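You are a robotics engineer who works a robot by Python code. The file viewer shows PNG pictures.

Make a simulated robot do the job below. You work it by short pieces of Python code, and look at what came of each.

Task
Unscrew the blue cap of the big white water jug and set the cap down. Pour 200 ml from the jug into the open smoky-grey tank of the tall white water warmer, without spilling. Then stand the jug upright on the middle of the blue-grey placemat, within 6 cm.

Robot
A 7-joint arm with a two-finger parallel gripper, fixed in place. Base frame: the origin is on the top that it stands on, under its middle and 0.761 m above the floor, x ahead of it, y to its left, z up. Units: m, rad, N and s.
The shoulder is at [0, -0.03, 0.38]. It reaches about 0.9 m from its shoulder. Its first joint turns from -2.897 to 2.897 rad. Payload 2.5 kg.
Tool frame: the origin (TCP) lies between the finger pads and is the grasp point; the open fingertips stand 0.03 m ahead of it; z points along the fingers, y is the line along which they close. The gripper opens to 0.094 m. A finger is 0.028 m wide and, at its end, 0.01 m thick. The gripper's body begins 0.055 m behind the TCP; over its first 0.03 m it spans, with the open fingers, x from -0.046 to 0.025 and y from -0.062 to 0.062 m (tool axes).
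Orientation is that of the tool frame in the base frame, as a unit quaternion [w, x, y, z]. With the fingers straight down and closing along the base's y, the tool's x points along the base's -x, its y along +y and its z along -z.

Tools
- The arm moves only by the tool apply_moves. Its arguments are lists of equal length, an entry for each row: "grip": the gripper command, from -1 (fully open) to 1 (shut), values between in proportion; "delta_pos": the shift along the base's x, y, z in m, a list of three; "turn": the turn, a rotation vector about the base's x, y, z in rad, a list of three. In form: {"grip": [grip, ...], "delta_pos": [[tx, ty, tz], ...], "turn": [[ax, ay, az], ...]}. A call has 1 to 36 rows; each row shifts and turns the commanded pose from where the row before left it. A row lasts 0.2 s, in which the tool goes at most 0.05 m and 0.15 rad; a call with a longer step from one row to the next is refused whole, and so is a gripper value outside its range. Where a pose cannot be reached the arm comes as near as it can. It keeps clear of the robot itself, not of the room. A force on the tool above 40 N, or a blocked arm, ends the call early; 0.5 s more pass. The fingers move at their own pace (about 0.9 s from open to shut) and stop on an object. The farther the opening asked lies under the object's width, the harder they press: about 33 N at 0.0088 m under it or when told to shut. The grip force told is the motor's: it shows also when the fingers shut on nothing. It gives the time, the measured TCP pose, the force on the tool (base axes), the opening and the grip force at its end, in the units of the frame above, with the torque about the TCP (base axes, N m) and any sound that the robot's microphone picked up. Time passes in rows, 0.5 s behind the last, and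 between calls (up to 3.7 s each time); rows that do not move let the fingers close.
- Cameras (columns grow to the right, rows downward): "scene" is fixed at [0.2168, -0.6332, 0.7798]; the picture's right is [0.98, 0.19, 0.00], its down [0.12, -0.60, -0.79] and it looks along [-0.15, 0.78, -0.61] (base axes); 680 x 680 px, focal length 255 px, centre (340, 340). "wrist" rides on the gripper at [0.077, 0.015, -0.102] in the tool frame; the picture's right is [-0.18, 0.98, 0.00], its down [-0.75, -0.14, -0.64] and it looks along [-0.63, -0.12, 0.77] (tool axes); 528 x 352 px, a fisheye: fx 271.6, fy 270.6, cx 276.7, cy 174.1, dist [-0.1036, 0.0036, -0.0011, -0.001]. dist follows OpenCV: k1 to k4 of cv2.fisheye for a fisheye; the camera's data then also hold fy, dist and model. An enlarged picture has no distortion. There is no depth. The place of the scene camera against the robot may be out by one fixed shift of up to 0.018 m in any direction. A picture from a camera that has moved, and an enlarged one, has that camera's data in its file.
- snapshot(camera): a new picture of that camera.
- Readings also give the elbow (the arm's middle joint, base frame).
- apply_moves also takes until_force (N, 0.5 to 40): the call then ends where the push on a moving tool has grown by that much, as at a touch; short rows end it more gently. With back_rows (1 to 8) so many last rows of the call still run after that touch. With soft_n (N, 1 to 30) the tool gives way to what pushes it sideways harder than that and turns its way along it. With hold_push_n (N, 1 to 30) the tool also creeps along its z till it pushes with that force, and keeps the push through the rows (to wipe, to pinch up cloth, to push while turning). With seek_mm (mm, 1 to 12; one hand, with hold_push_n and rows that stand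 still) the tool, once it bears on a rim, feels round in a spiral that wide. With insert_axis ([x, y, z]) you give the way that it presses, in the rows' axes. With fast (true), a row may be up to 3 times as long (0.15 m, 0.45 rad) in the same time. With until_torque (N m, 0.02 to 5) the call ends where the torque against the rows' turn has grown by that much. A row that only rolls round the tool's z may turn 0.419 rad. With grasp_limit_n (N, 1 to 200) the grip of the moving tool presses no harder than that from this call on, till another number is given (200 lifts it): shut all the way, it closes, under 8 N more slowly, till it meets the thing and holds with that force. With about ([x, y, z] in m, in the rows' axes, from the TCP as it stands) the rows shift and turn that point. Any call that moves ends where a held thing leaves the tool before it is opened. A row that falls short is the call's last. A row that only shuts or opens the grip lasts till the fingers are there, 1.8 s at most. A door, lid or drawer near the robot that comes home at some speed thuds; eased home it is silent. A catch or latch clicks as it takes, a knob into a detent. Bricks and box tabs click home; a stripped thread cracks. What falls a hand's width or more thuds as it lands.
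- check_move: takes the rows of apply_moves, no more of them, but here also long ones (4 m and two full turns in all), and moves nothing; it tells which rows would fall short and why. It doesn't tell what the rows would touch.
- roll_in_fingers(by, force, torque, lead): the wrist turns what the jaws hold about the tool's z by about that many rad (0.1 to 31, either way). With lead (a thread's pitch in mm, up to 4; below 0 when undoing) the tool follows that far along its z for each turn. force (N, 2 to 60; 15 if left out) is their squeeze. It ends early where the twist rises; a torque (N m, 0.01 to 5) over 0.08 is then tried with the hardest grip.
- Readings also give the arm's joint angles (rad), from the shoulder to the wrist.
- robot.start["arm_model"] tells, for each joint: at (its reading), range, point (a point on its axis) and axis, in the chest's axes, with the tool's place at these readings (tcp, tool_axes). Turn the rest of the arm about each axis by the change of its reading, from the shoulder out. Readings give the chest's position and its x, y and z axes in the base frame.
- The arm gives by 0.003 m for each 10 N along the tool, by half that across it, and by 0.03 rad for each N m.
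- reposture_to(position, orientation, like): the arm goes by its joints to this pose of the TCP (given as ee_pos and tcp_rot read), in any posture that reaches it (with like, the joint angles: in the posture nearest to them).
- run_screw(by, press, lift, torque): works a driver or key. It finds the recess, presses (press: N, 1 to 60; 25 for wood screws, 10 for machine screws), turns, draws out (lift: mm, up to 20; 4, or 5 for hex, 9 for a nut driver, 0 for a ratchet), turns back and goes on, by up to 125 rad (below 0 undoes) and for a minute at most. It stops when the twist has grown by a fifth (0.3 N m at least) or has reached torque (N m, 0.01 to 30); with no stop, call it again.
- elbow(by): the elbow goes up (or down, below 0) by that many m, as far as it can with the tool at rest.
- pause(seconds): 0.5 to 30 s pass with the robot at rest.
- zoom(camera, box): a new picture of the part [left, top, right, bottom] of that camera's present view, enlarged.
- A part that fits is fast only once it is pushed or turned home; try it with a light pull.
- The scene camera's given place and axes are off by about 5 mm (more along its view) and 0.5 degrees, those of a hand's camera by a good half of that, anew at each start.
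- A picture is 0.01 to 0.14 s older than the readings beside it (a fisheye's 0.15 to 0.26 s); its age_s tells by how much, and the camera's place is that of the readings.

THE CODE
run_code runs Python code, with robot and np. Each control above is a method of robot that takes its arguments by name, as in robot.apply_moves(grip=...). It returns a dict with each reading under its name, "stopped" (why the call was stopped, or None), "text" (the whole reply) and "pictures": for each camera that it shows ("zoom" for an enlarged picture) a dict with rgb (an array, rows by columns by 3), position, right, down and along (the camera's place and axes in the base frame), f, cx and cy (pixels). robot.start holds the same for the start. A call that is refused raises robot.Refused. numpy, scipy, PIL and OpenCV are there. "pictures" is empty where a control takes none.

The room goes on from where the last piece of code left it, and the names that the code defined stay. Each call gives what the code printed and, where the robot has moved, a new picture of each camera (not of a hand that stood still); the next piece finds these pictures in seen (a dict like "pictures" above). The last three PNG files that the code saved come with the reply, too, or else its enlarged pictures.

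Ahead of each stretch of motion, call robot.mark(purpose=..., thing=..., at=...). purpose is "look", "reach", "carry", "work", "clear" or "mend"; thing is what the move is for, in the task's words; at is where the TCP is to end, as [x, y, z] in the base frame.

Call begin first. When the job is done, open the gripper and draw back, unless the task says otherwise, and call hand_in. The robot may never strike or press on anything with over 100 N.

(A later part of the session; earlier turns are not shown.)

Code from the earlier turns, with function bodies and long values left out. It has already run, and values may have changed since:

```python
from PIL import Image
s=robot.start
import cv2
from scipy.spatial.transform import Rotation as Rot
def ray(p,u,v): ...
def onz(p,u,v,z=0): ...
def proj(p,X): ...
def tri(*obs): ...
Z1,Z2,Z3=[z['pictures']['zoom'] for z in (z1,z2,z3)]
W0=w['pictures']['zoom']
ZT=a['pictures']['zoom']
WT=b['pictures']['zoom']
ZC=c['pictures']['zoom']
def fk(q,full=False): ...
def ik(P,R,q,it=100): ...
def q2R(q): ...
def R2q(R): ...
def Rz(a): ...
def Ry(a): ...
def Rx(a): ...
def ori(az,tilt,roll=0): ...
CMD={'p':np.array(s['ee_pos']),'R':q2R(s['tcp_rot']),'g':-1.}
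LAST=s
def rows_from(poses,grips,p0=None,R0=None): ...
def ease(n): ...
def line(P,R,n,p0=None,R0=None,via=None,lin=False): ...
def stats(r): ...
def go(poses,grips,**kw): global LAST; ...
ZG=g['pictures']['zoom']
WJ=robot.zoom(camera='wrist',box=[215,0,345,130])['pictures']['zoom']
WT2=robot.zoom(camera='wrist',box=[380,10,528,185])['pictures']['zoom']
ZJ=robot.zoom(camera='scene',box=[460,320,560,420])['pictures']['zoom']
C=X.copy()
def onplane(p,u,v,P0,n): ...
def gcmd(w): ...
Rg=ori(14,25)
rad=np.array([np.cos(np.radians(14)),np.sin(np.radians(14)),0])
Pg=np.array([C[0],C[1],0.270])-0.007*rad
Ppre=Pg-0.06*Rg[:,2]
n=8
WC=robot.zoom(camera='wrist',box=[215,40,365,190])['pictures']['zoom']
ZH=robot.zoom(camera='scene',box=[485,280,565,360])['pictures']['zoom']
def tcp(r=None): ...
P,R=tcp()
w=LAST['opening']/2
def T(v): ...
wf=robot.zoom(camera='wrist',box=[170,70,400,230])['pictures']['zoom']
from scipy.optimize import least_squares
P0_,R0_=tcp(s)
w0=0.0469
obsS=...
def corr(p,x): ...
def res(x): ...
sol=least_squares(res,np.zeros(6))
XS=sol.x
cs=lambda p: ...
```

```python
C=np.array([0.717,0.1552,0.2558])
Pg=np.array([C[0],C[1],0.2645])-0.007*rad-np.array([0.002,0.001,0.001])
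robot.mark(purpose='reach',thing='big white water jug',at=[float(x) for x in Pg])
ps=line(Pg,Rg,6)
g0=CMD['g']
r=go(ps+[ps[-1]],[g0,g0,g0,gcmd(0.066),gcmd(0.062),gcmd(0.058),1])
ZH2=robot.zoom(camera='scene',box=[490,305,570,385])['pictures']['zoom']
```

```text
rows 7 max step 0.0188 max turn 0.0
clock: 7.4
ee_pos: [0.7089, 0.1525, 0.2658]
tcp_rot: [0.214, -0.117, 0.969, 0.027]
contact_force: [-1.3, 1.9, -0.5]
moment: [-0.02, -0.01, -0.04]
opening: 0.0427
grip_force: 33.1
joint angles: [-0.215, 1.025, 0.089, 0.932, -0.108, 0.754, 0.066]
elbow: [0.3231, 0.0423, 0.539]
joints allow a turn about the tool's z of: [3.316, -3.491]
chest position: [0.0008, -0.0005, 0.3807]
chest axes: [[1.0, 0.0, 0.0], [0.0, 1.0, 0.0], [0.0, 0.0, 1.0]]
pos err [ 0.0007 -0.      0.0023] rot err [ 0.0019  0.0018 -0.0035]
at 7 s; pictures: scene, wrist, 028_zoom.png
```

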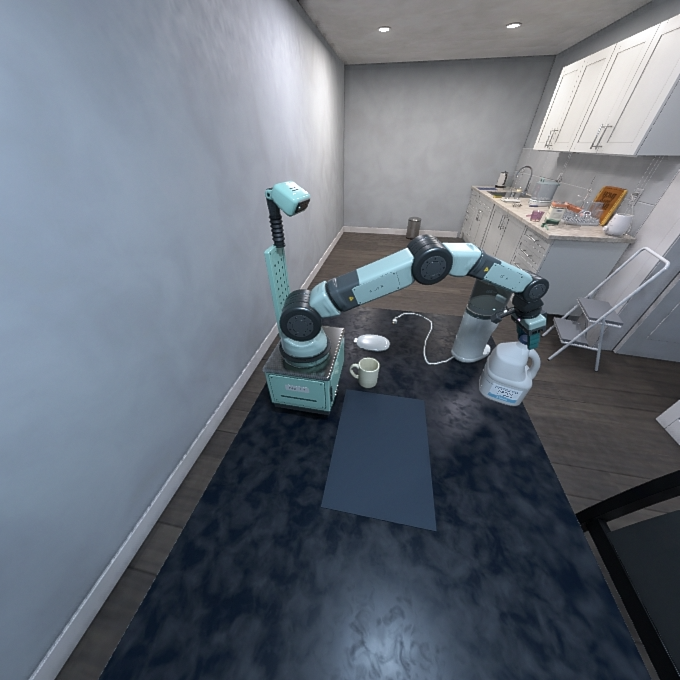

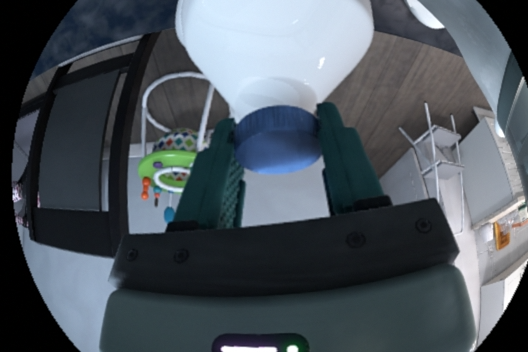

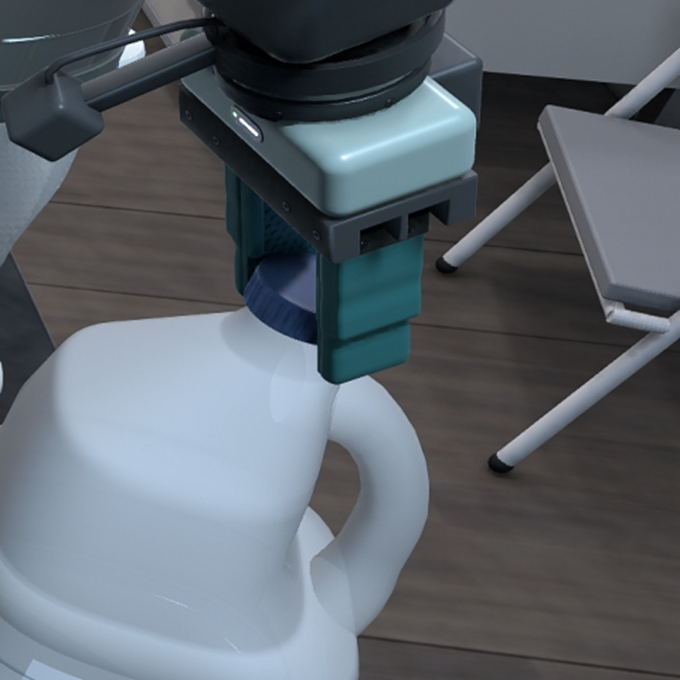

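```python
az=-14.2
h=np.array([np.cos(np.radians(az)),np.sin(np.radians(az)),0]); n=np.cross([0,0,1],h)
for name,pts in dict(outer=[(465,222),(520,260),(560,325),(572,400),(560,460),(527,520),(480,585)],inner=[(440,323),(468,340),(482,385),(472,425),(447,457)],cap=[(328,140),(515,172)],neck=[(325,152),(465,205)]).items():
    print(name,[(round(float((onplane(cs(ZC),*uv,C,n)-C)@h),4),round(float(onplane(cs(ZC),*uv,C,n)[2]),4)) for uv in pts])
def J(X): X=np.array(X)-[C[0],C[1],0]; return np.array([X@h,X@n,X[2]])
for hw in (0.06,0.065,0.07):
    print(hw,[J(onplane(cs(ZJ),*uv,C-n*hw,n)) for uv in [(188,510),(374,566),(230,425),(427,484),(300,452)]])
print('bottom wrist',[J(onz(WJ,*uv,0.004)) for uv in [(160,35),(205,5),(260,17),(330,45),(370,80)]])
print('bottom scene',[J(onz(cs(ZJ),*uv,0.003)) for uv in [(135,485),(165,517),(220,546),(300,572),(360,583),(400,577)]])
def sq(a,b,z,cx=0,e=4,N=80):
    t=np.linspace(0,2*np.pi,N); x=a*np.sign(np.cos(t))*np.abs(np.cos(t))**(2/e)+cx; y=b*np.sign(np.sin(t))*np.abs(np.sin(t))**(2/e)
    return np.c_[x,y,np.full(N,z)]
def draw(p,curves,name=None,img=None):
    im=(p['rgb'] if img is None else img).copy()
    cols=[(255,0,0),(0,200,0),(255,160,0),(255,0,255),(0,0,255),(0,200,200)]
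    for i,c in enumerate(curves):
        uv=proj(p,c); cv2.polylines(im,[np.round(uv*16).astype(np.int32)],False,cols[i%6],1,cv2.LINE_AA,4)
    if name: Image.fromarray(im).save(name)
    return im
RJ0=np.c_[h,n,[0,0,1]]; OJ0=np.array([C[0],C[1],0])
Wd=lambda X,R=RJ0,O=OJ0: X@R.T+O
cur=[Wd(sq(.07,.068,.008)),Wd(sq(.07,.068,.06)),Wd(sq(.07,.068,.11)),Wd(sq(.047,.06,.128,-.019)),Wd(sq(.045,.055,.185,-.017,3))]
def enh(im): return np.clip((im.astype(float)-70)*1.9,0,255).astype(np.uint8)
draw(cs(ZJ),cur,'a.png');draw(WJ,cur,'b.png')
Image.fromarray(enh(Z2['rgb'])).resize((1020,1020),Image.BICUBIC).save('c.png')
```

```text
outer [(0.021, 0.2252), (0.0387, 0.2167), (0.057, 0.1977), (0.0707, 0.1723), (0.077, 0.1495), (0.0787, 0.124), (0.078, 0.0942)]
inner [(0.0294, 0.188), (0.0383, 0.1844), (0.048, 0.1695), (0.0516, 0.154), (0.0505, 0.1398)]
cap [(-0.0216, 0.2421), (0.0255, 0.2459)]
neck [(-0.0208, 0.2378), (0.0187, 0.231)]
0.06 [array([-0.043 , -0.06  ,  0.0116]), array([ 0.0493, -0.06  ,  0.0123]), array([-0.0449, -0.06  ,  0.0804]), array([ 0.0487, -0.06  ,  0.079 ]), array([-0.0095, -0.06  ,  0.0758])]
0.065 [array([-0.0445, -0.065 ,  0.0163]), array([ 0.0473, -0.065 ,  0.0169]), array([-0.0464, -0.065 ,  0.0846]), array([ 0.0466, -0.065 ,  0.0832]), array([-0.0112, -0.065 ,  0.0801])]
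0.07 [array([-0.0459, -0.07  ,  0.0209]), array([ 0.0452, -0.07  ,  0.0215]), array([-0.0478, -0.07  ,  0.0887]), array([ 0.0446, -0.07  ,  0.0874]), array([-0.0129, -0.07  ,  0.0843])]
bottom wrist [array([-0.046, -0.066,  0.004]), array([-0.0663, -0.0463,  0.004 ]), array([-0.0703, -0.0166,  0.004 ]), array([-0.0703,  0.0249,  0.004 ]), array([-0.0619,  0.0538,  0.004 ])]
bottom scene [array([-0.0682, -0.0435,  0.003 ]), array([-0.052 , -0.0619,  0.003 ]), array([-0.0238, -0.0713,  0.003 ]), array([ 0.0161, -0.0721,  0.003 ]), array([ 0.0457, -0.0663,  0.003 ]), array([ 0.0659, -0.0522,  0.003 ])]
at 7 s; pictures: a.png, b.png, c.png
```

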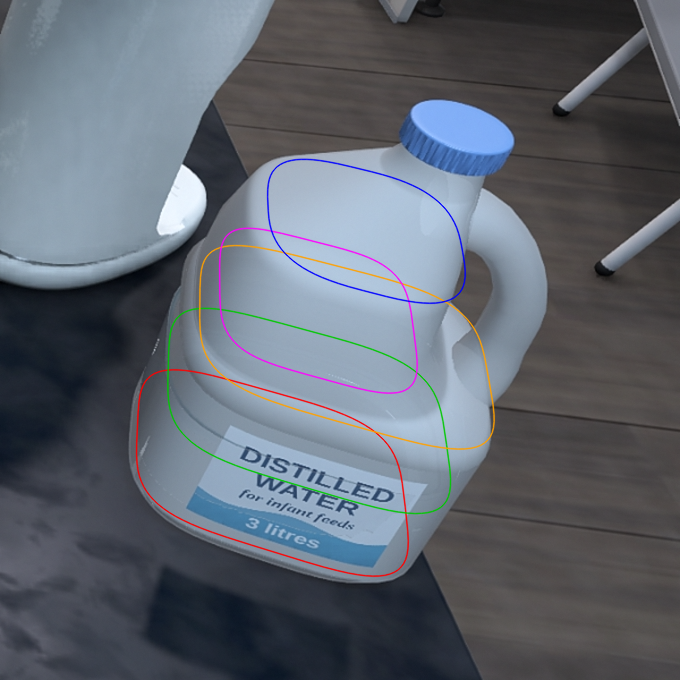

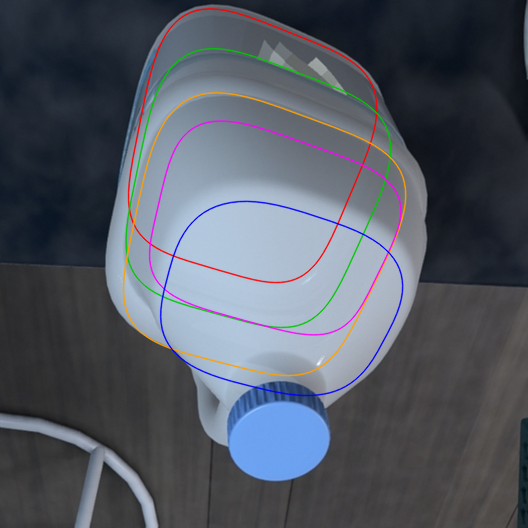

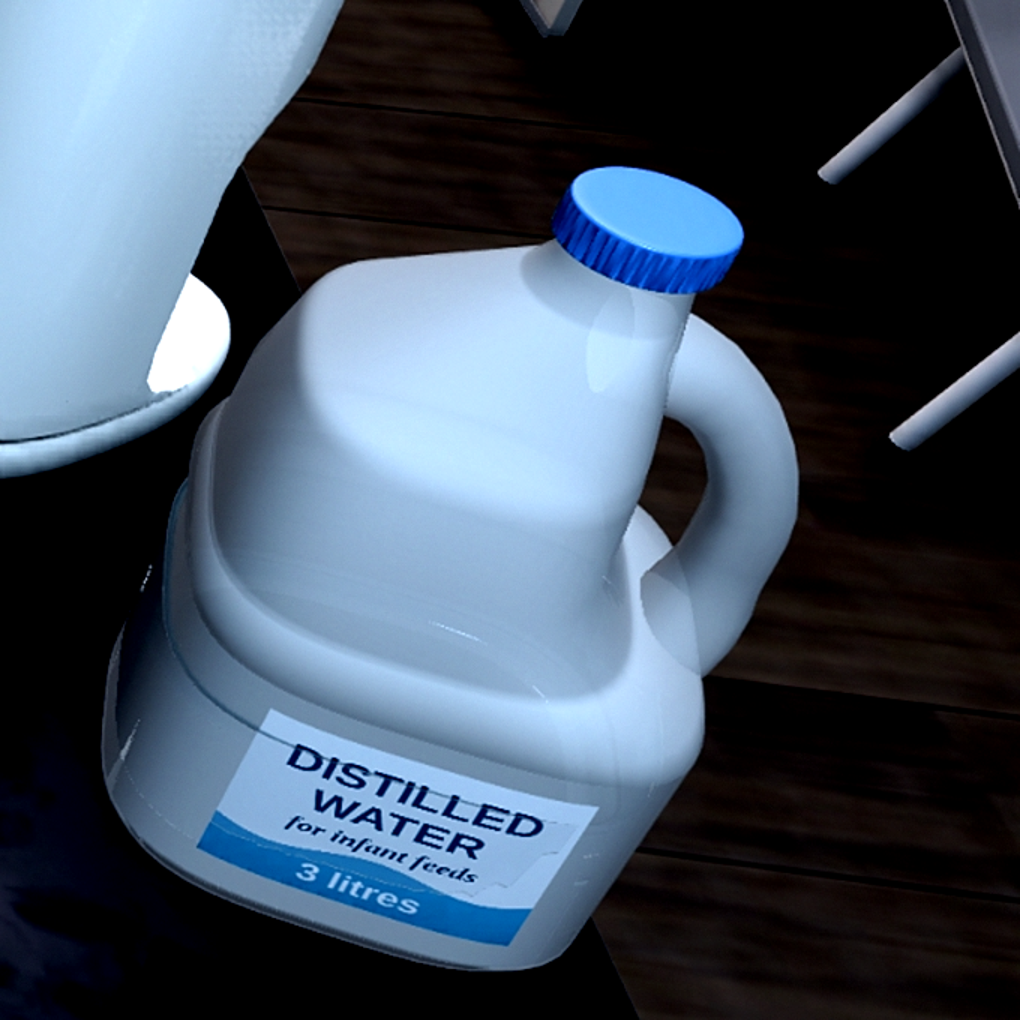

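```python
q=np.array(LAST['joint angles'])
WS=np.array([0.60,0.06,0])
print('vertical',ik(WS+[0,0,0.27],ori(-150,0),q+[0,0,0,0,0,0,2.6]))
print('handle',ik(np.array([0.595,-0.004,0.15]),ori(5,90),[0,0.7,0,2,0,-1,0]))
print('pre',ik(np.array([0.50,-0.012,0.15]),ori(5,90),[0,0.7,0,2,0,-1,0]))
print('pour',ik(np.array([0.68,0.25,0.51]),ori(22,90,-80),[-0.3,0.5,0,1.5,0,-0.4,-1.4]))
PgJ=CMD['p'].copy(); RgJ=CMD['R'].copy()
robot.mark(purpose='carry',thing='big white water jug',at=[0.597,0.066,0.264])
ps=line(PgJ+[-0.012,-0.008,0.028],RgJ,6,via=[PgJ+[0,0,0.024]])
r=go(ps+[ps[-1]]*2,1)
ZH3=robot.zoom(camera='scene',box=[460,300,570,410])['pictures']['zoom']
```

```text
vertical (array([-0.1264,  0.8584,  0.0439,  1.1925, -0.0374,  1.0912,  2.7903]), np.float64(2.439999110132093e-07))
handle (array([-0.0161,  1.2108,  0.0066,  1.9388, -0.0688, -1.5785, -0.0068]), np.float64(4.078688080411643e-07))
pre (array([-0.0068,  1.222 , -0.0045,  2.2233, -0.0859, -1.874 , -0.0216]), np.float64(4.0042587929152694e-06))
pour (array([-0.3832,  0.6084,  0.0168,  1.5525,  0.0234, -0.5904, -1.4253]), np.float64(6.373594909005365e-07))
rows 8 max step 0.0097 max turn 0.0
clock: 9.5
ee_pos: [0.6975, 0.1422, 0.2919]
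tcp_rot: [0.215, -0.118, 0.969, 0.027]
contact_force: [0.2, -0.7, -15.7]
mean force: [-0.09, -0.13, -15.51]
moment: [-0.05, 0.05, -0.03]
opening: 0.0427
grip_force: 32.9
joint angles: [-0.201, 0.942, 0.093, 1.016, -0.105, 0.75, 0.059]
elbow: [0.3131, 0.0339, 0.5646]
joints allow a turn about the tool's z of: [3.316, -3.491]
chest position: [0.0009, -0.0005, 0.3807]
chest axes: [[1.0, 0.0, -0.0003], [0.0, 1.0, -0.0001], [0.0003, 0.0001, 1.0]]
pos err [ 0.0013 -0.0023  0.0004] rot err [ 0.0017 -0.0001 -0.0016]
at 10 s; pictures: scene, wrist, 031_zoom.png
```

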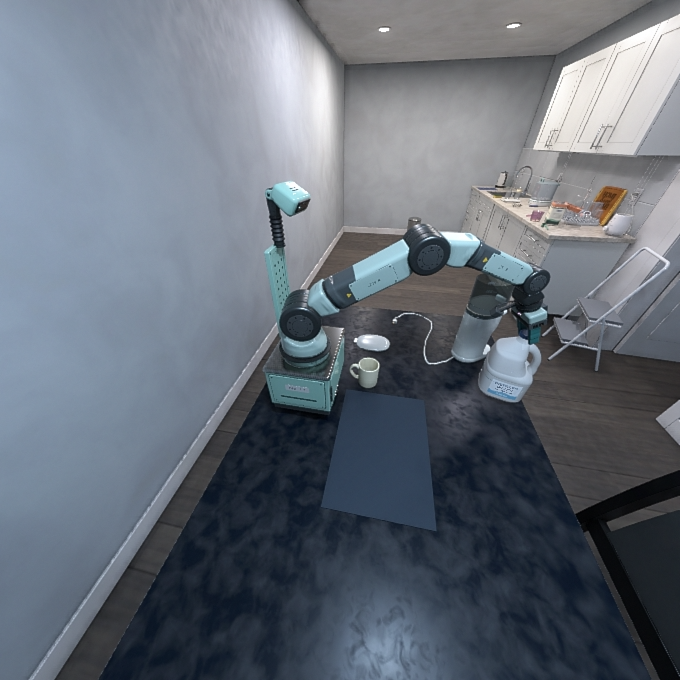

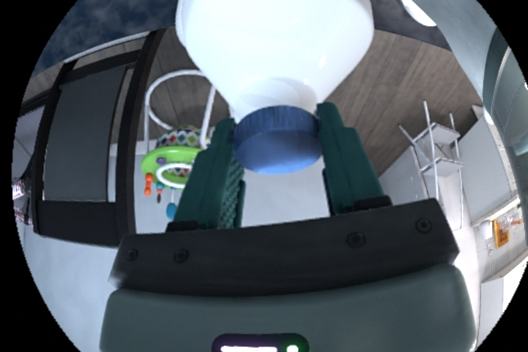

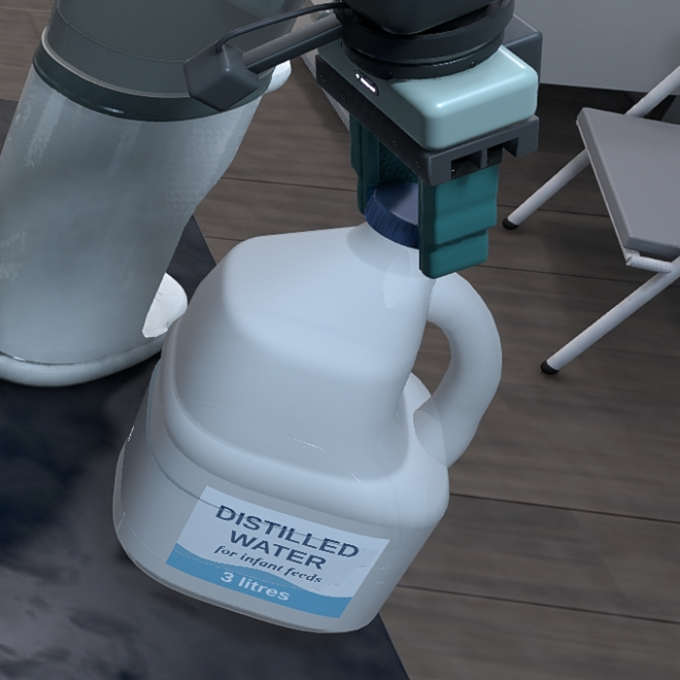

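```python
WS=np.array([0.622,0.05,0]); ROT=-72
off=PgJ-np.array([C[0],C[1],0])
Pend=WS+Rz(ROT)@off; Rend=Rz(ROT)@RgJ
robot.mark(purpose='carry',thing='big white water jug',at=[float(x) for x in Pend])
N=18; p0=CMD['p'].copy(); ps=[]
for i,u in enumerate(ease(N)):
    pp=p0+(Pend-p0)*u
    t=(i+1)/N
    pp[2]=p0[2]+(Pend[2]+0.012-p0[2])*max(0,(t-0.6)/0.4)**1.5
    ps.append((pp,Rz(ROT*u)@RgJ))
for dz in (0.007,0.0035,0.0012,0.0): ps.append((Pend+[0,0,dz],Rend))
print(robot.check_move(**rows_from(ps,1))['text'])
r=go(ps,1)
ZW=robot.zoom(camera='scene',box=[440,300,570,440])['pictures']['zoom']
```

```text
every row is in reach
rows 22 max step 0.0117 max turn 0.125
clock: 14.3
ee_pos: [0.618, 0.0574, 0.266]
tcp_rot: [0.189, 0.473, 0.854, -0.105]
contact_force: [-0.4, -0.5, -10.9]
moment: [0.09, 0.07, 0.01]
opening: 0.0426
grip_force: 33.7
joint angles: [-0.543, 0.904, -0.487, 1.278, -0.049, 0.883, 1.293]
elbow: [0.2753, 0.1153, 0.5805]
joints allow a turn about the tool's z of: [2.269, -4.887]
chest position: [0.0009, -0.0005, 0.3807]
chest axes: [[1.0, 0.0, -0.0002], [0.0, 1.0, 0.0], [0.0002, 0.0, 1.0]]
pos err [ 0.0013 -0.0001  0.0025] rot err [0.0001 0.0007 0.0006]
at 14 s; pictures: scene, wrist, 035_zoom.png
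```

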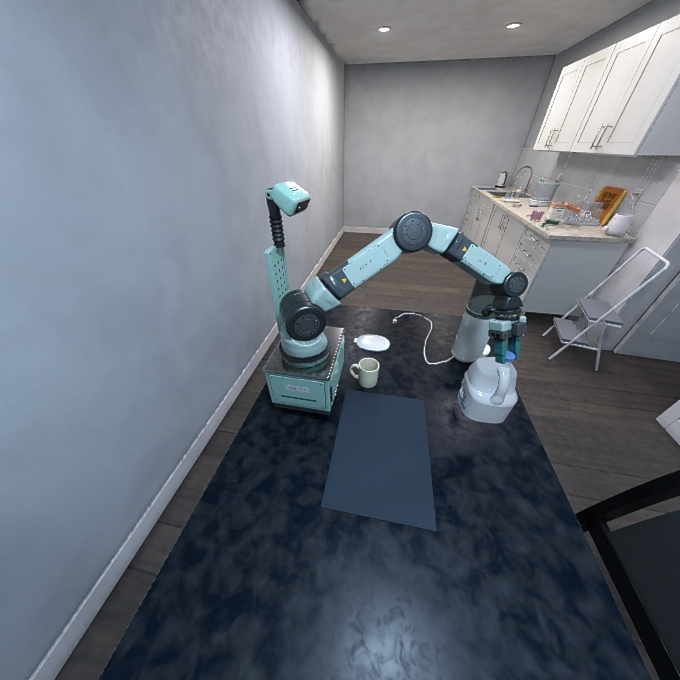

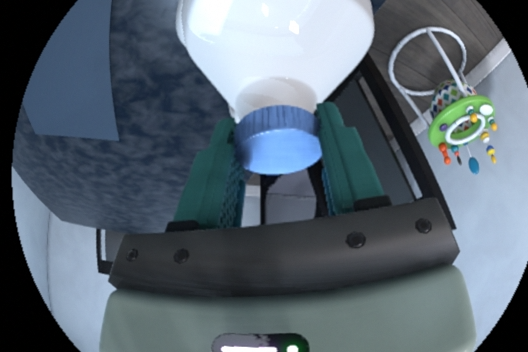

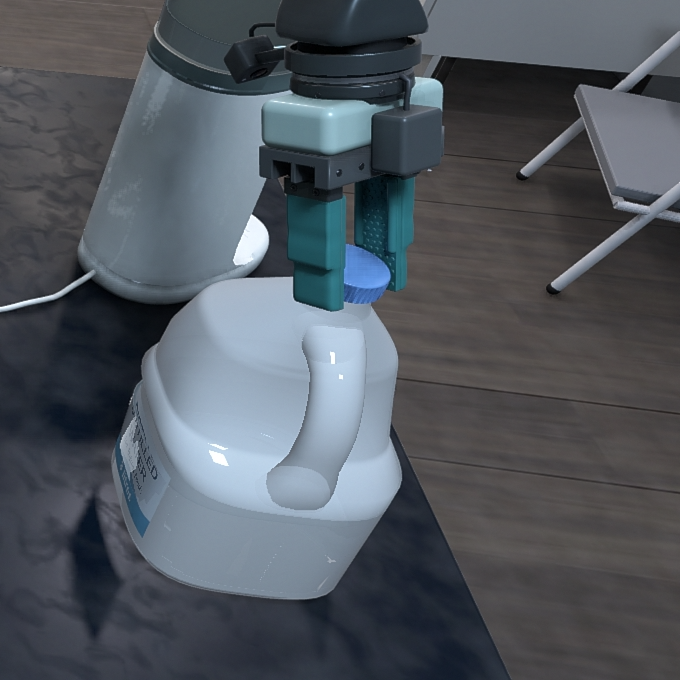

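```python
CW=np.array([0.6231,0.0505,0.2558])
Pc=np.array([CW[0]-0.001,CW[1],0.266])
robot.mark(purpose='reach',thing='blue cap',at=[float(x) for x in Pc])
p1=CMD['p']+[0,0,-0.002]
ps=[(p1,CMD['R']),(p1,CMD['R'])]; gs=[1,gcmd(0.062)]
N=16
for u in ease(N):
    az_=-58+(-145+58)*u; tl=25*(1-u)
    Rr=ori(az_,tl); d=np.array([np.cos(np.radians(az_)),np.sin(np.radians(az_)),0])
    pp=np.array([Pc[0],Pc[1],p1[2]+(Pc[2]-p1[2])*u+0.003*np.sin(np.pi*u)])-d*0.0083*(1-u)
    ps.append((pp,Rr)); gs.append(gcmd(0.062))
print(ps[2][0],p1,robot.check_move(**rows_from(ps,gs))['text'])
r=go(ps,gs)
WC2=robot.zoom(camera='wrist',box=[190,60,370,240])['pictures']['zoom']
ZW2=robot.zoom(camera='scene',box=[440,300,570,440])['pictures']['zoom']
```

```text
[0.6179 0.0575 0.2617] [0.6167 0.0575 0.2615] every row is in reach
rows 18 max step 0.002 max turn 0.176
Traceback (most recent call last):
  File "code16", line 13, in <module>
    r=go(ps,gs)
  File "code4", line 55, in go
    LAST=robot.apply_moves(**r,**kw); print(LAST['text'])
Refused: row 9 steps farther than a row can; nothing moved
at 14 s; pictures: scene, wrist
```

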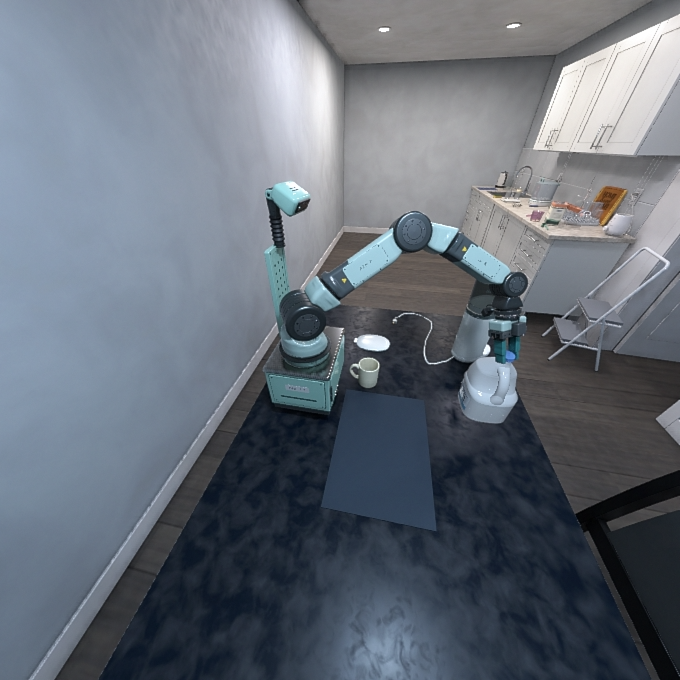

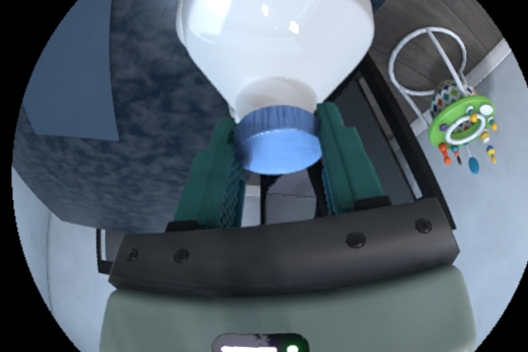

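```python
def trap(n,k=3,k2=None):
    k2=k if k2 is None else k2
    v=np.array([min(1,(i+0.7)/(k+0.7) if k else 1,(n-i-0.3)/(k2+0.7) if k2 else 1) for i in range(n)]); return np.cumsum(v)/v.sum()
robot.mark(purpose='reach',thing='blue cap',at=[float(x) for x in Pc])
ps=[(p1,CMD['R']),(p1,CMD['R'])]; gs=[1,gcmd(0.062)]
for u in trap(14,2):
    az_=-58+(-145+58)*u; tl=25*(1-u)
    Rr=ori(az_,tl); d=np.array([np.cos(np.radians(az_)),np.sin(np.radians(az_)),0])
    pp=np.array([Pc[0],Pc[1],p1[2]+(Pc[2]-p1[2])*u+0.003*np.sin(np.pi*u)])-d*0.0083*(1-u)
    ps.append((pp,Rr)); gs.append(gcmd(0.062))
r=go(ps,gs)
WC2=robot.zoom(camera='wrist',box=[190,60,370,240])['pictures']['zoom']
ZW2=robot.zoom(camera='scene',box=[440,300,570,440])['pictures']['zoom']
```

```text
rows 16 max step 0.002 max turn 0.134
clock: 18.3
ee_pos: [0.6232, 0.0512, 0.2692]
tcp_rot: [0.0, 0.955, 0.298, 0.0]
contact_force: [0.8, -0.1, 0.8]
moment: [0.02, 0.04, -0.02]
opening: 0.0614
grip_force: 0.1
joint angles: [-0.38, 0.993, -0.553, 1.047, 0.487, 1.222, 2.412]
elbow: [0.3091, 0.0752, 0.5523]
joints allow a turn about the tool's z of: [0.698, -6.109]
chest position: [0.0008, -0.0005, 0.3807]
chest axes: [[1.0, 0.0, 0.0], [0.0, 1.0, 0.0], [0.0, 0.0, 1.0]]
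pos err [0.0011 0.0007 0.0032] rot err [ 0.      0.     -0.0059]
at 18 s; pictures: scene, wrist, 041_zoom.png, 042_zoom.png
```

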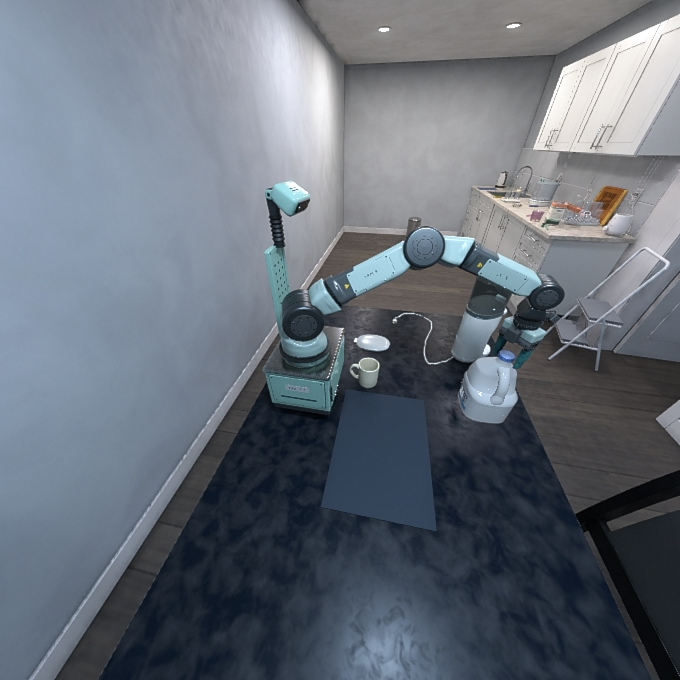

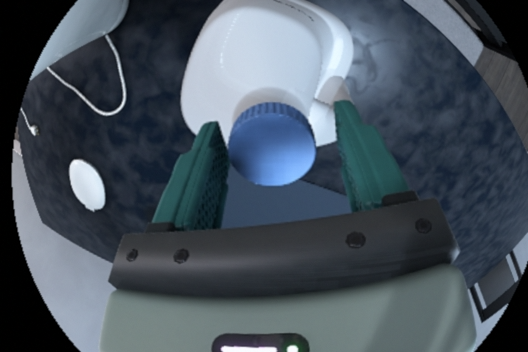

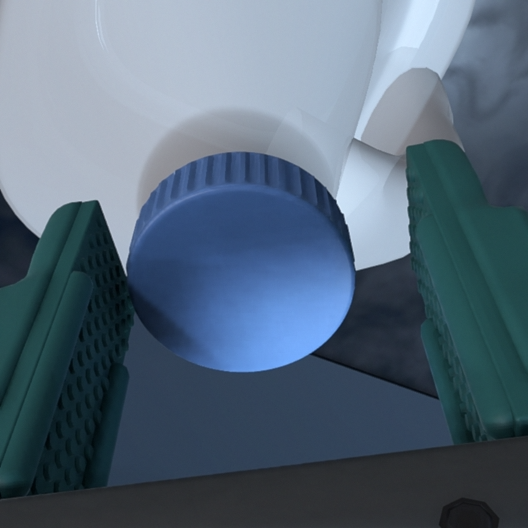

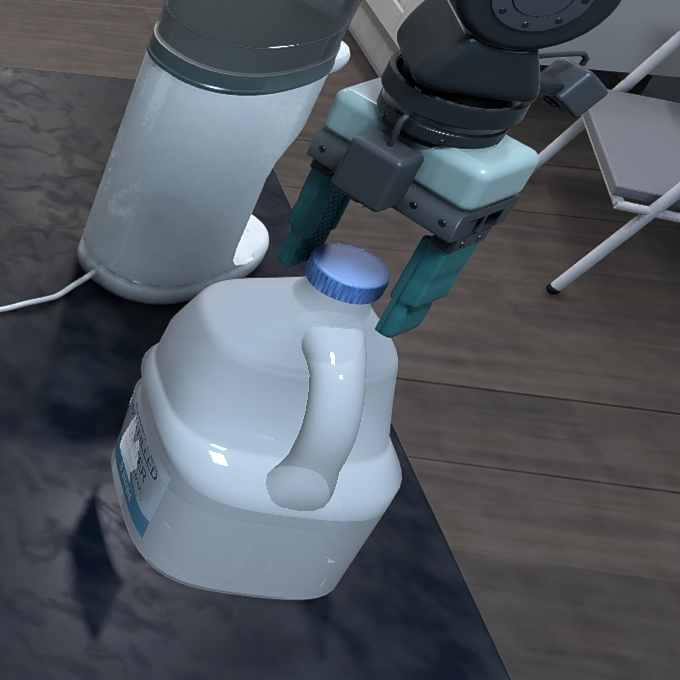

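```python
X,e=tri((WC2,241,278),(cs(ZW2),351,266)); print(X,e)
P,R=tcp(); print('in tool',R.T@(X-P))
print(onz(WC2,241,276,0.256), R.T@(onz(WC2,241,276,0.256)-P))
def circ(c,r,N=60):
    t=np.linspace(0,2*np.pi,N); return np.array(c)+r*np.c_[np.cos(t),np.sin(t),0*t]
draw(WC2,[circ(CW,0.022),circ(CW-[0,0,0.013],0.0225)],'a.png')
w=LAST['opening']/2
print(proj(WC2,[T([0.014,-w,0.03]),T([0.014,w,0.03])]),'obs (98,202),(406,147)')
```

```text
[0.6216 0.0524 0.2562] [0.0001, 0.0001]
in tool [-0.0006 -0.0019  0.013 ]
[0.622  0.0525 0.256 ] [-0.0002 -0.0018  0.0132]
[[ 94.5909 196.5736]
 [387.1844 145.8744]] obs (98,202),(406,147)
at 18 s; pictures: a.png
```

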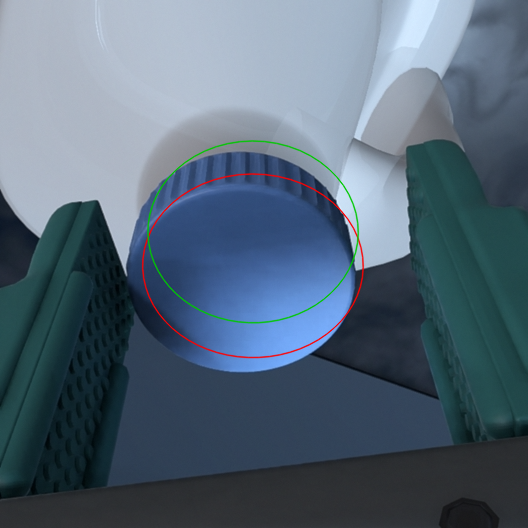

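```python
Pc2=CMD['p']+CMD['R']@np.array([0,-0.003,0.002])
robot.mark(purpose='reach',thing='blue cap',at=[float(x) for x in Pc2])
r=go([((CMD['p']+Pc2)/2,CMD['R']),(Pc2,CMD['R']),(Pc2,CMD['R'])],[gcmd(0.058),gcmd(0.054),1])
robot.mark(purpose='work',thing='blue cap',at=[float(x) for x in Pc2])
R0=CMD['R'].copy()
ps=[(Pc2,R0)]*3+[(Pc2,Rz(a)@R0) for a in (2,5,9,14,20,26,32)]
r=go(ps,1,hold_push_n=18)
ZW3=robot.zoom(camera='scene',box=[440,300,570,440])['pictures']['zoom']
```

```text
rows 3 max step 0.0018 max turn 0.0
clock: 19.7
ee_pos: [0.6216, 0.0533, 0.2659]
tcp_rot: [-0.001, 0.955, 0.298, 0.0]
contact_force: [-1.3, 2.9, 0.7]
moment: [0.0, -0.04, -0.02]
opening: 0.0427
grip_force: 32.8
joint angles: [-0.389, 0.99, -0.552, 1.061, 0.489, 1.211, 2.414]
elbow: [0.3056, 0.0753, 0.5546]
joints allow a turn about the tool's z of: [0.698, -6.109]
chest position: [0.0008, -0.0005, 0.3807]
chest axes: [[1.0, 0.0, 0.0], [0.0, 1.0, 0.0], [0.0, 0.0, 1.0]]
pos err [0.0012 0.0003 0.0019] rot err [ 0.0019  0.0006 -0.0059]
rows 10 max step 0.0 max turn 0.105
clock: 22.2
ee_pos: [0.6218, 0.0534, 0.2664]
tcp_rot: [0.004, 0.836, 0.549, 0.002]
contact_force: [-7.5, 2.0, 18.1]
moment: [-0.02, -0.1, -0.07]
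opening: 0.0427
grip_force: 33.1
joint angles: [-0.342, 0.963, -0.44, 1.068, 0.386, 1.178, 1.908]
elbow: [0.3069, 0.0645, 0.5599]
joints allow a turn about the tool's z of: [1.222, -5.411]
chest position: [0.0007, -0.0005, 0.3807]
chest axes: [[1.0, 0.0, 0.0004], [0.0, 1.0, 0.0], [-0.0004, 0.0, 1.0]]
pos err [0.0014 0.0004 0.0024] rot err [-0.0045 -0.0077 -0.0072]
at 22 s; pictures: scene, wrist, 046_zoom.png
```

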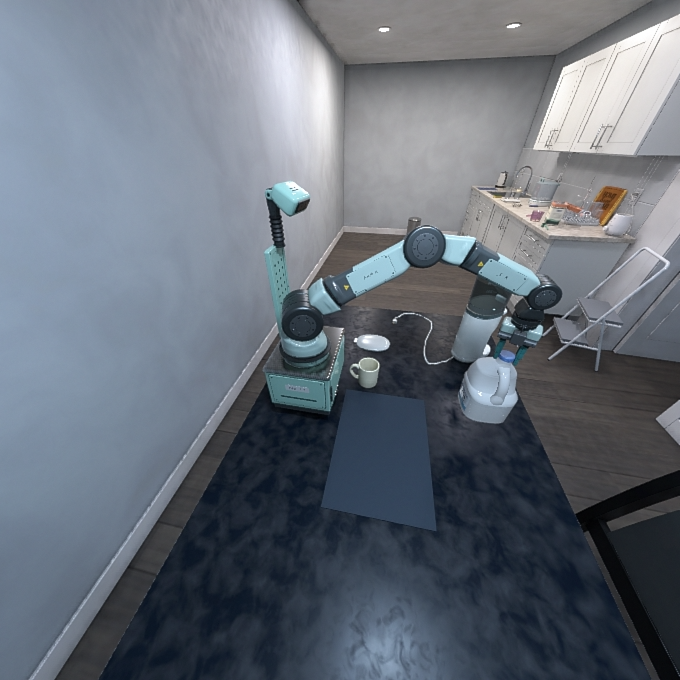

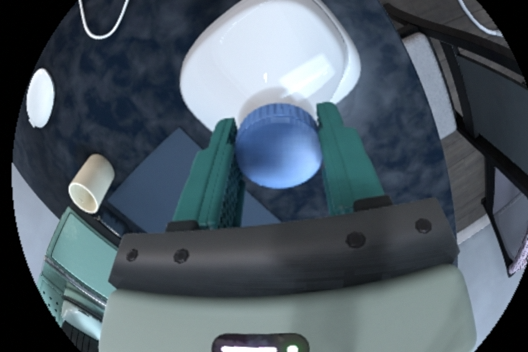

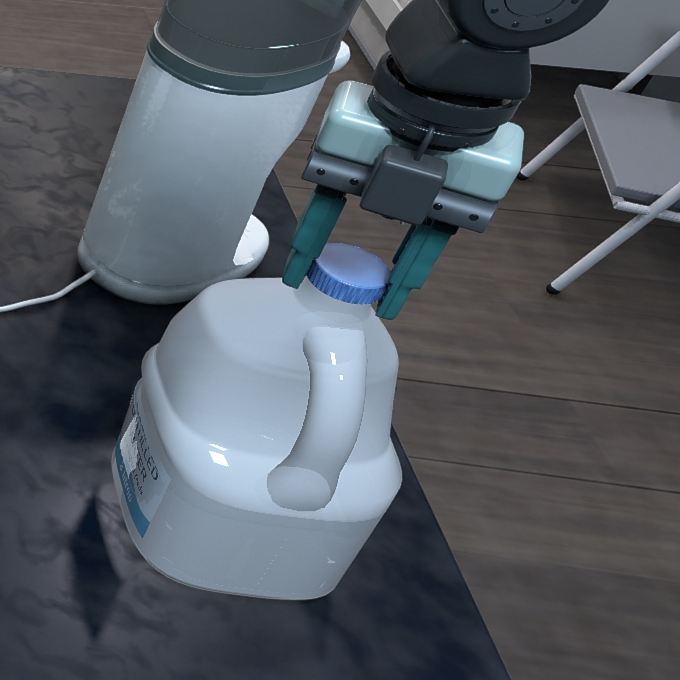

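```python
robot.mark(purpose='work',thing='blue cap',at=[float(Pc2[0]),float(Pc2[1]),float(Pc2[2]+0.003)])
R0=CMD['R'].copy()
ps=[(Pc2,Rz(288*u)@R0) for u in trap(22,4,2)]
print(robot.check_move(**rows_from(ps,1))['text'])
r=go(ps,1,hold_push_n=2)
ZW4=robot.zoom(camera='scene',box=[440,300,570,440])['pictures']['zoom']
```

```text
every row is in reach
rows 22 max step 0.0 max turn 0.268
clock: 26.9
ee_pos: [0.6216, 0.0526, 0.2689]
tcp_rot: [0.004, 0.999, -0.045, 0.001]
contact_force: [0.8, -1.9, 2.5]
moment: [-0.09, 0.01, -0.03]
opening: 0.0427
grip_force: 32.4
joint angles: [0.14, 0.998, 0.6, 1.052, -0.536, 1.23, -2.641]
elbow: [0.3239, -0.0548, 0.5532]
joints allow a turn about the tool's z of: [6.283, -0.524]
chest position: [0.0008, -0.0005, 0.3807]
chest axes: [[1.0, 0.0, 0.0], [0.0, 1.0, 0.0], [0.0, 0.0, 1.0]]
pos err [ 0.0012 -0.0004  0.0049] rot err [-0.0081 -0.0016 -0.0028]
at 27 s; pictures: scene, wrist, 050_zoom.png
```

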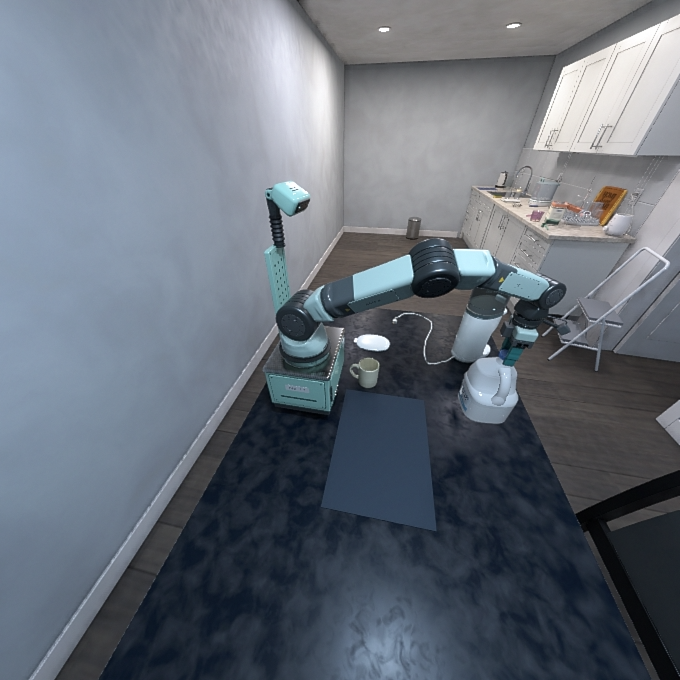

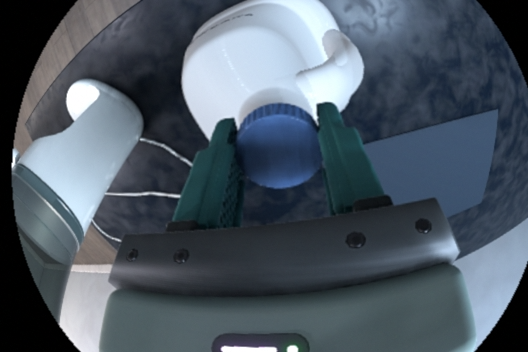

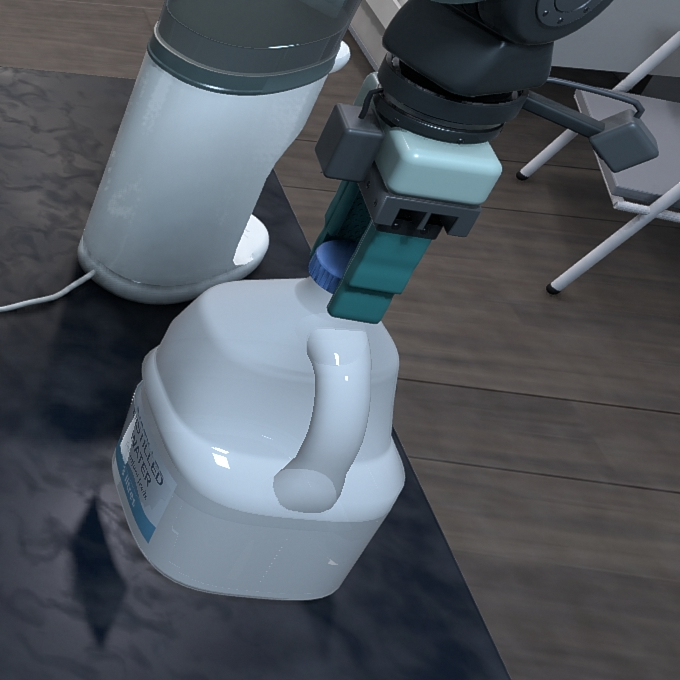

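```python
CMD['p']=np.array([Pc2[0],Pc2[1],0.2675])
robot.mark(purpose='work',thing='blue cap',at=[float(Pc2[0]),float(Pc2[1]),0.29])
ps=[(CMD['p']+[0,0,dz],CMD['R']) for dz in (0.002,0.004,0.007,0.011,0.016,0.021)]
r=go(ps,1,until_force=7)
ZW5=robot.zoom(camera='scene',box=[470,320,550,400])['pictures']['zoom']
```

```text
rows 6 max step 0.005 max turn 0.0
clock: 28.6
ee_pos: [0.622, 0.0545, 0.2892]
tcp_rot: [-0.001, 0.999, -0.043, 0.0]
contact_force: [-0.3, -0.3, 0.5]
moment: [-0.02, 0.0, 0.0]
opening: 0.0427
grip_force: 32.6
joint angles: [0.143, 0.976, 0.611, 1.037, -0.522, 1.265, -2.653]
elbow: [0.3198, -0.0544, 0.5601]
joints allow a turn about the tool's z of: [6.283, -0.524]
chest position: [0.0008, -0.0005, 0.3807]
chest axes: [[1.0, 0.0, 0.0], [0.0, 1.0, 0.0], [0.0, 0.0, 1.0]]
pos err [0.0016 0.0015 0.0007] rot err [ 0.002  -0.0001  0.0012]
at 29 s; pictures: scene, wrist, 053_zoom.png
```

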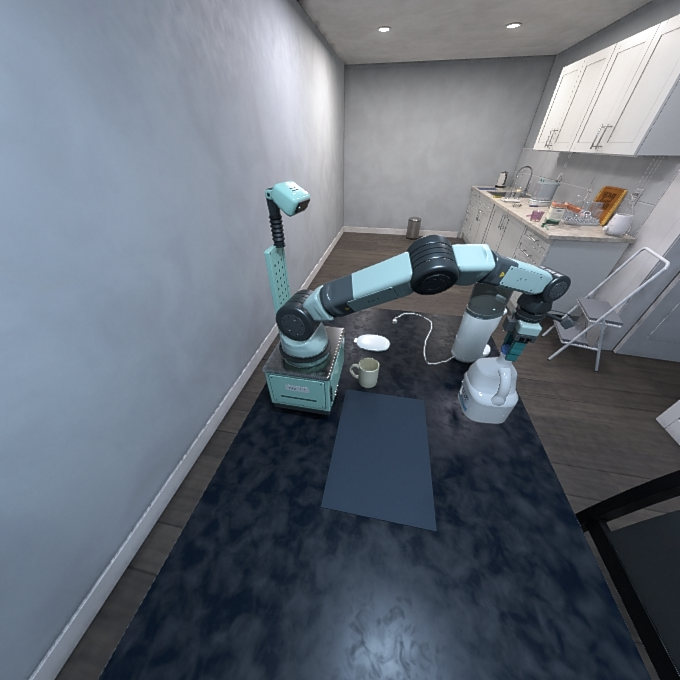

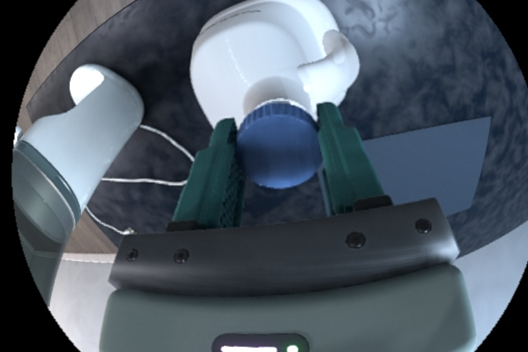

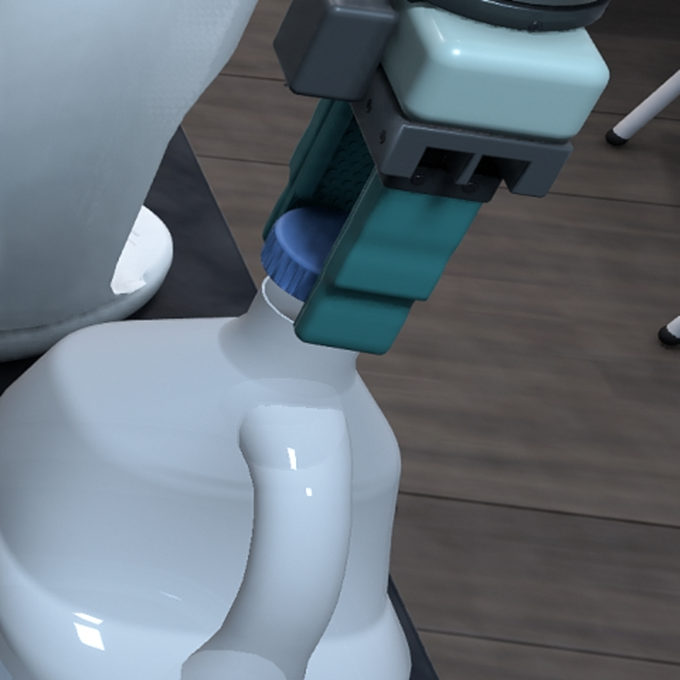

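```python
PD=np.array([0.50,-0.14,0.036])
robot.mark(purpose='carry',thing='blue cap',at=[0.50,-0.14,0.031])
def bez(c,u):
    c=[np.array(x,float) for x in c]
    while len(c)>1: c=[a+(b-a)*u for a,b in zip(c[:-1],c[1:])]
    return c[0]
def arc(c,us):
    t=np.linspace(0,1,400); X=np.array([bez(c,u) for u in t]); L=np.r_[0,np.cumsum(np.linalg.norm(np.diff(X,axis=0),axis=1))]; L/=L[-1]
    return np.array([np.interp(us,L,X[:,k]) for k in range(3)]).T
N=26
X=arc([CMD['p'],[0.56,-0.04,0.315],[0.50,-0.14,0.30],[0.50,-0.14,0.2],PD],trap(N,3,5))
A=175-175*np.r_[trap(N-2,2,2),1,1]
ps=[(x,ori(a,0)) for x,a in zip(X,A)]
print(X[:14]); print(robot.check_move(**rows_from(ps,1))['text'])
r=go(ps,1)
```

```text
[[ 0.6184  0.0499  0.2894]
 [ 0.6136  0.0425  0.2913]
 [ 0.6059  0.0306  0.2939]
 [ 0.5954  0.0141  0.2967]
 [ 0.5849 -0.0025  0.2982]
 [ 0.5744 -0.0192  0.2985]
 [ 0.5639 -0.0359  0.2971]
 [ 0.5537 -0.0524  0.2937]
 [ 0.5437 -0.0685  0.288 ]
 [ 0.5344 -0.0836  0.2795]
 [ 0.526  -0.0972  0.2679]
 [ 0.519  -0.1088  0.2536]
 [ 0.5133 -0.118   0.2371]
 [ 0.5091 -0.1249  0.2192]]
every row is in reach
rows 26 max step 0.0197 max turn 0.14
clock: 34.1
ee_pos: [0.5003, -0.1393, 0.0364]
tcp_rot: [-0.002, 0.001, 1.0, -0.002]
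contact_force: [-0.6, 0.2, -0.6]
moment: [-0.02, 0.02, -0.01]
opening: 0.0427
grip_force: 33.2
joint angles: [0.152, 1.084, -0.091, 1.616, 0.18, 0.452, -0.354]
elbow: [0.3359, -0.0851, 0.5173]
joints allow a turn about the tool's z of: [4.014, -3.665]
chest position: [0.0008, -0.0005, 0.3807]
chest axes: [[1.0, 0.0, 0.0], [0.0, 1.0, 0.0], [0.0, 0.0, 1.0]]
pos err [0.0003 0.0007 0.0004] rot err [-0.004  0.004 -0.002]
at 34 s; pictures: scene, wrist
```

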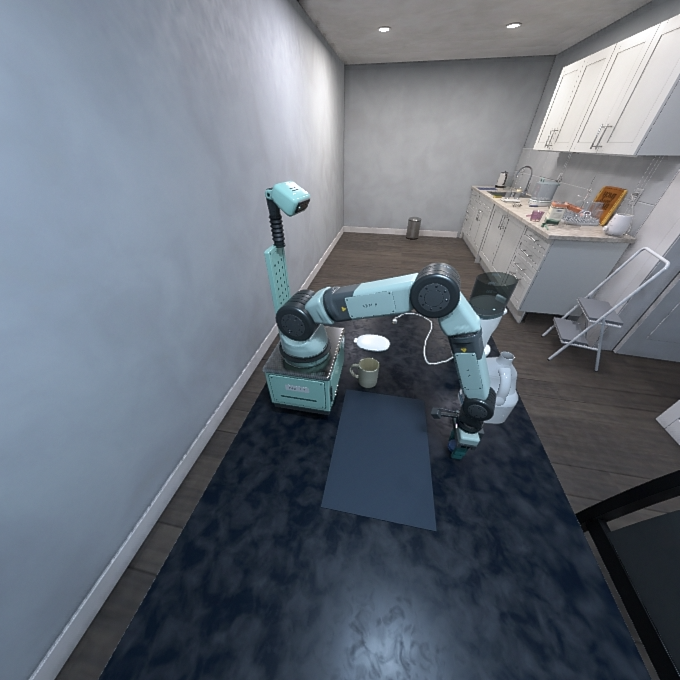

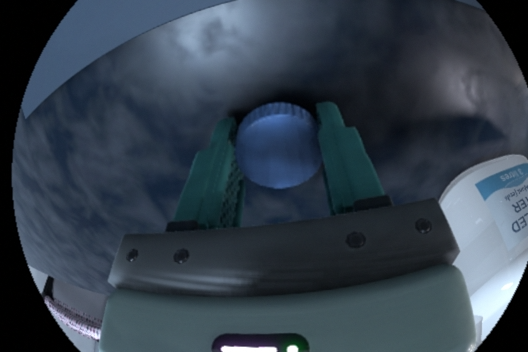

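```python
robot.mark(purpose='carry',thing='blue cap',at=[0.50,-0.14,0.031])
Pl=CMD['p']+[0,0,-0.0055]; Rr=CMD['R']
r=go([(CMD['p']+[0,0,-0.003],Rr),(Pl,Rr),(Pl,Rr),(Pl,Rr)],[1,1,1,gcmd(0.054)])
ZO=robot.zoom(camera='scene',box=[465,340,545,420])['pictures']['zoom']
ZT0=robot.zoom(camera='scene',box=[460,265,525,330])['pictures']['zoom']
WD=robot.zoom(camera='wrist',box=[190,60,370,240])['pictures']['zoom']
```

```text
rows 4 max step 0.003 max turn 0.0
clock: 35.4
ee_pos: [0.5001, -0.1403, 0.032]
tcp_rot: [-0.002, 0.0, 1.0, -0.002]
contact_force: [-0.7, 0.3, -0.5]
mean force: [-0.05, -0.03, 0.02]
moment: [0.04, 0.02, -0.03]
opening: 0.0536
grip_force: 0.0
joint angles: [0.152, 1.098, -0.089, 1.609, 0.18, 0.445, -0.354]
elbow: [0.3394, -0.0867, 0.5151]
joints allow a turn about the tool's z of: [4.014, -3.665]
chest position: [0.0008, -0.0005, 0.3807]
chest axes: [[1.0, 0.0, 0.0], [0.0, 1.0, 0.0], [0.0, 0.0, 1.0]]
pos err [ 0.0001 -0.0003  0.0015] rot err [-0.004  0.004  0.   ]
at 35 s; pictures: scene, wrist, 059_zoom.png, 060_zoom.png, 061_zoom.png
```

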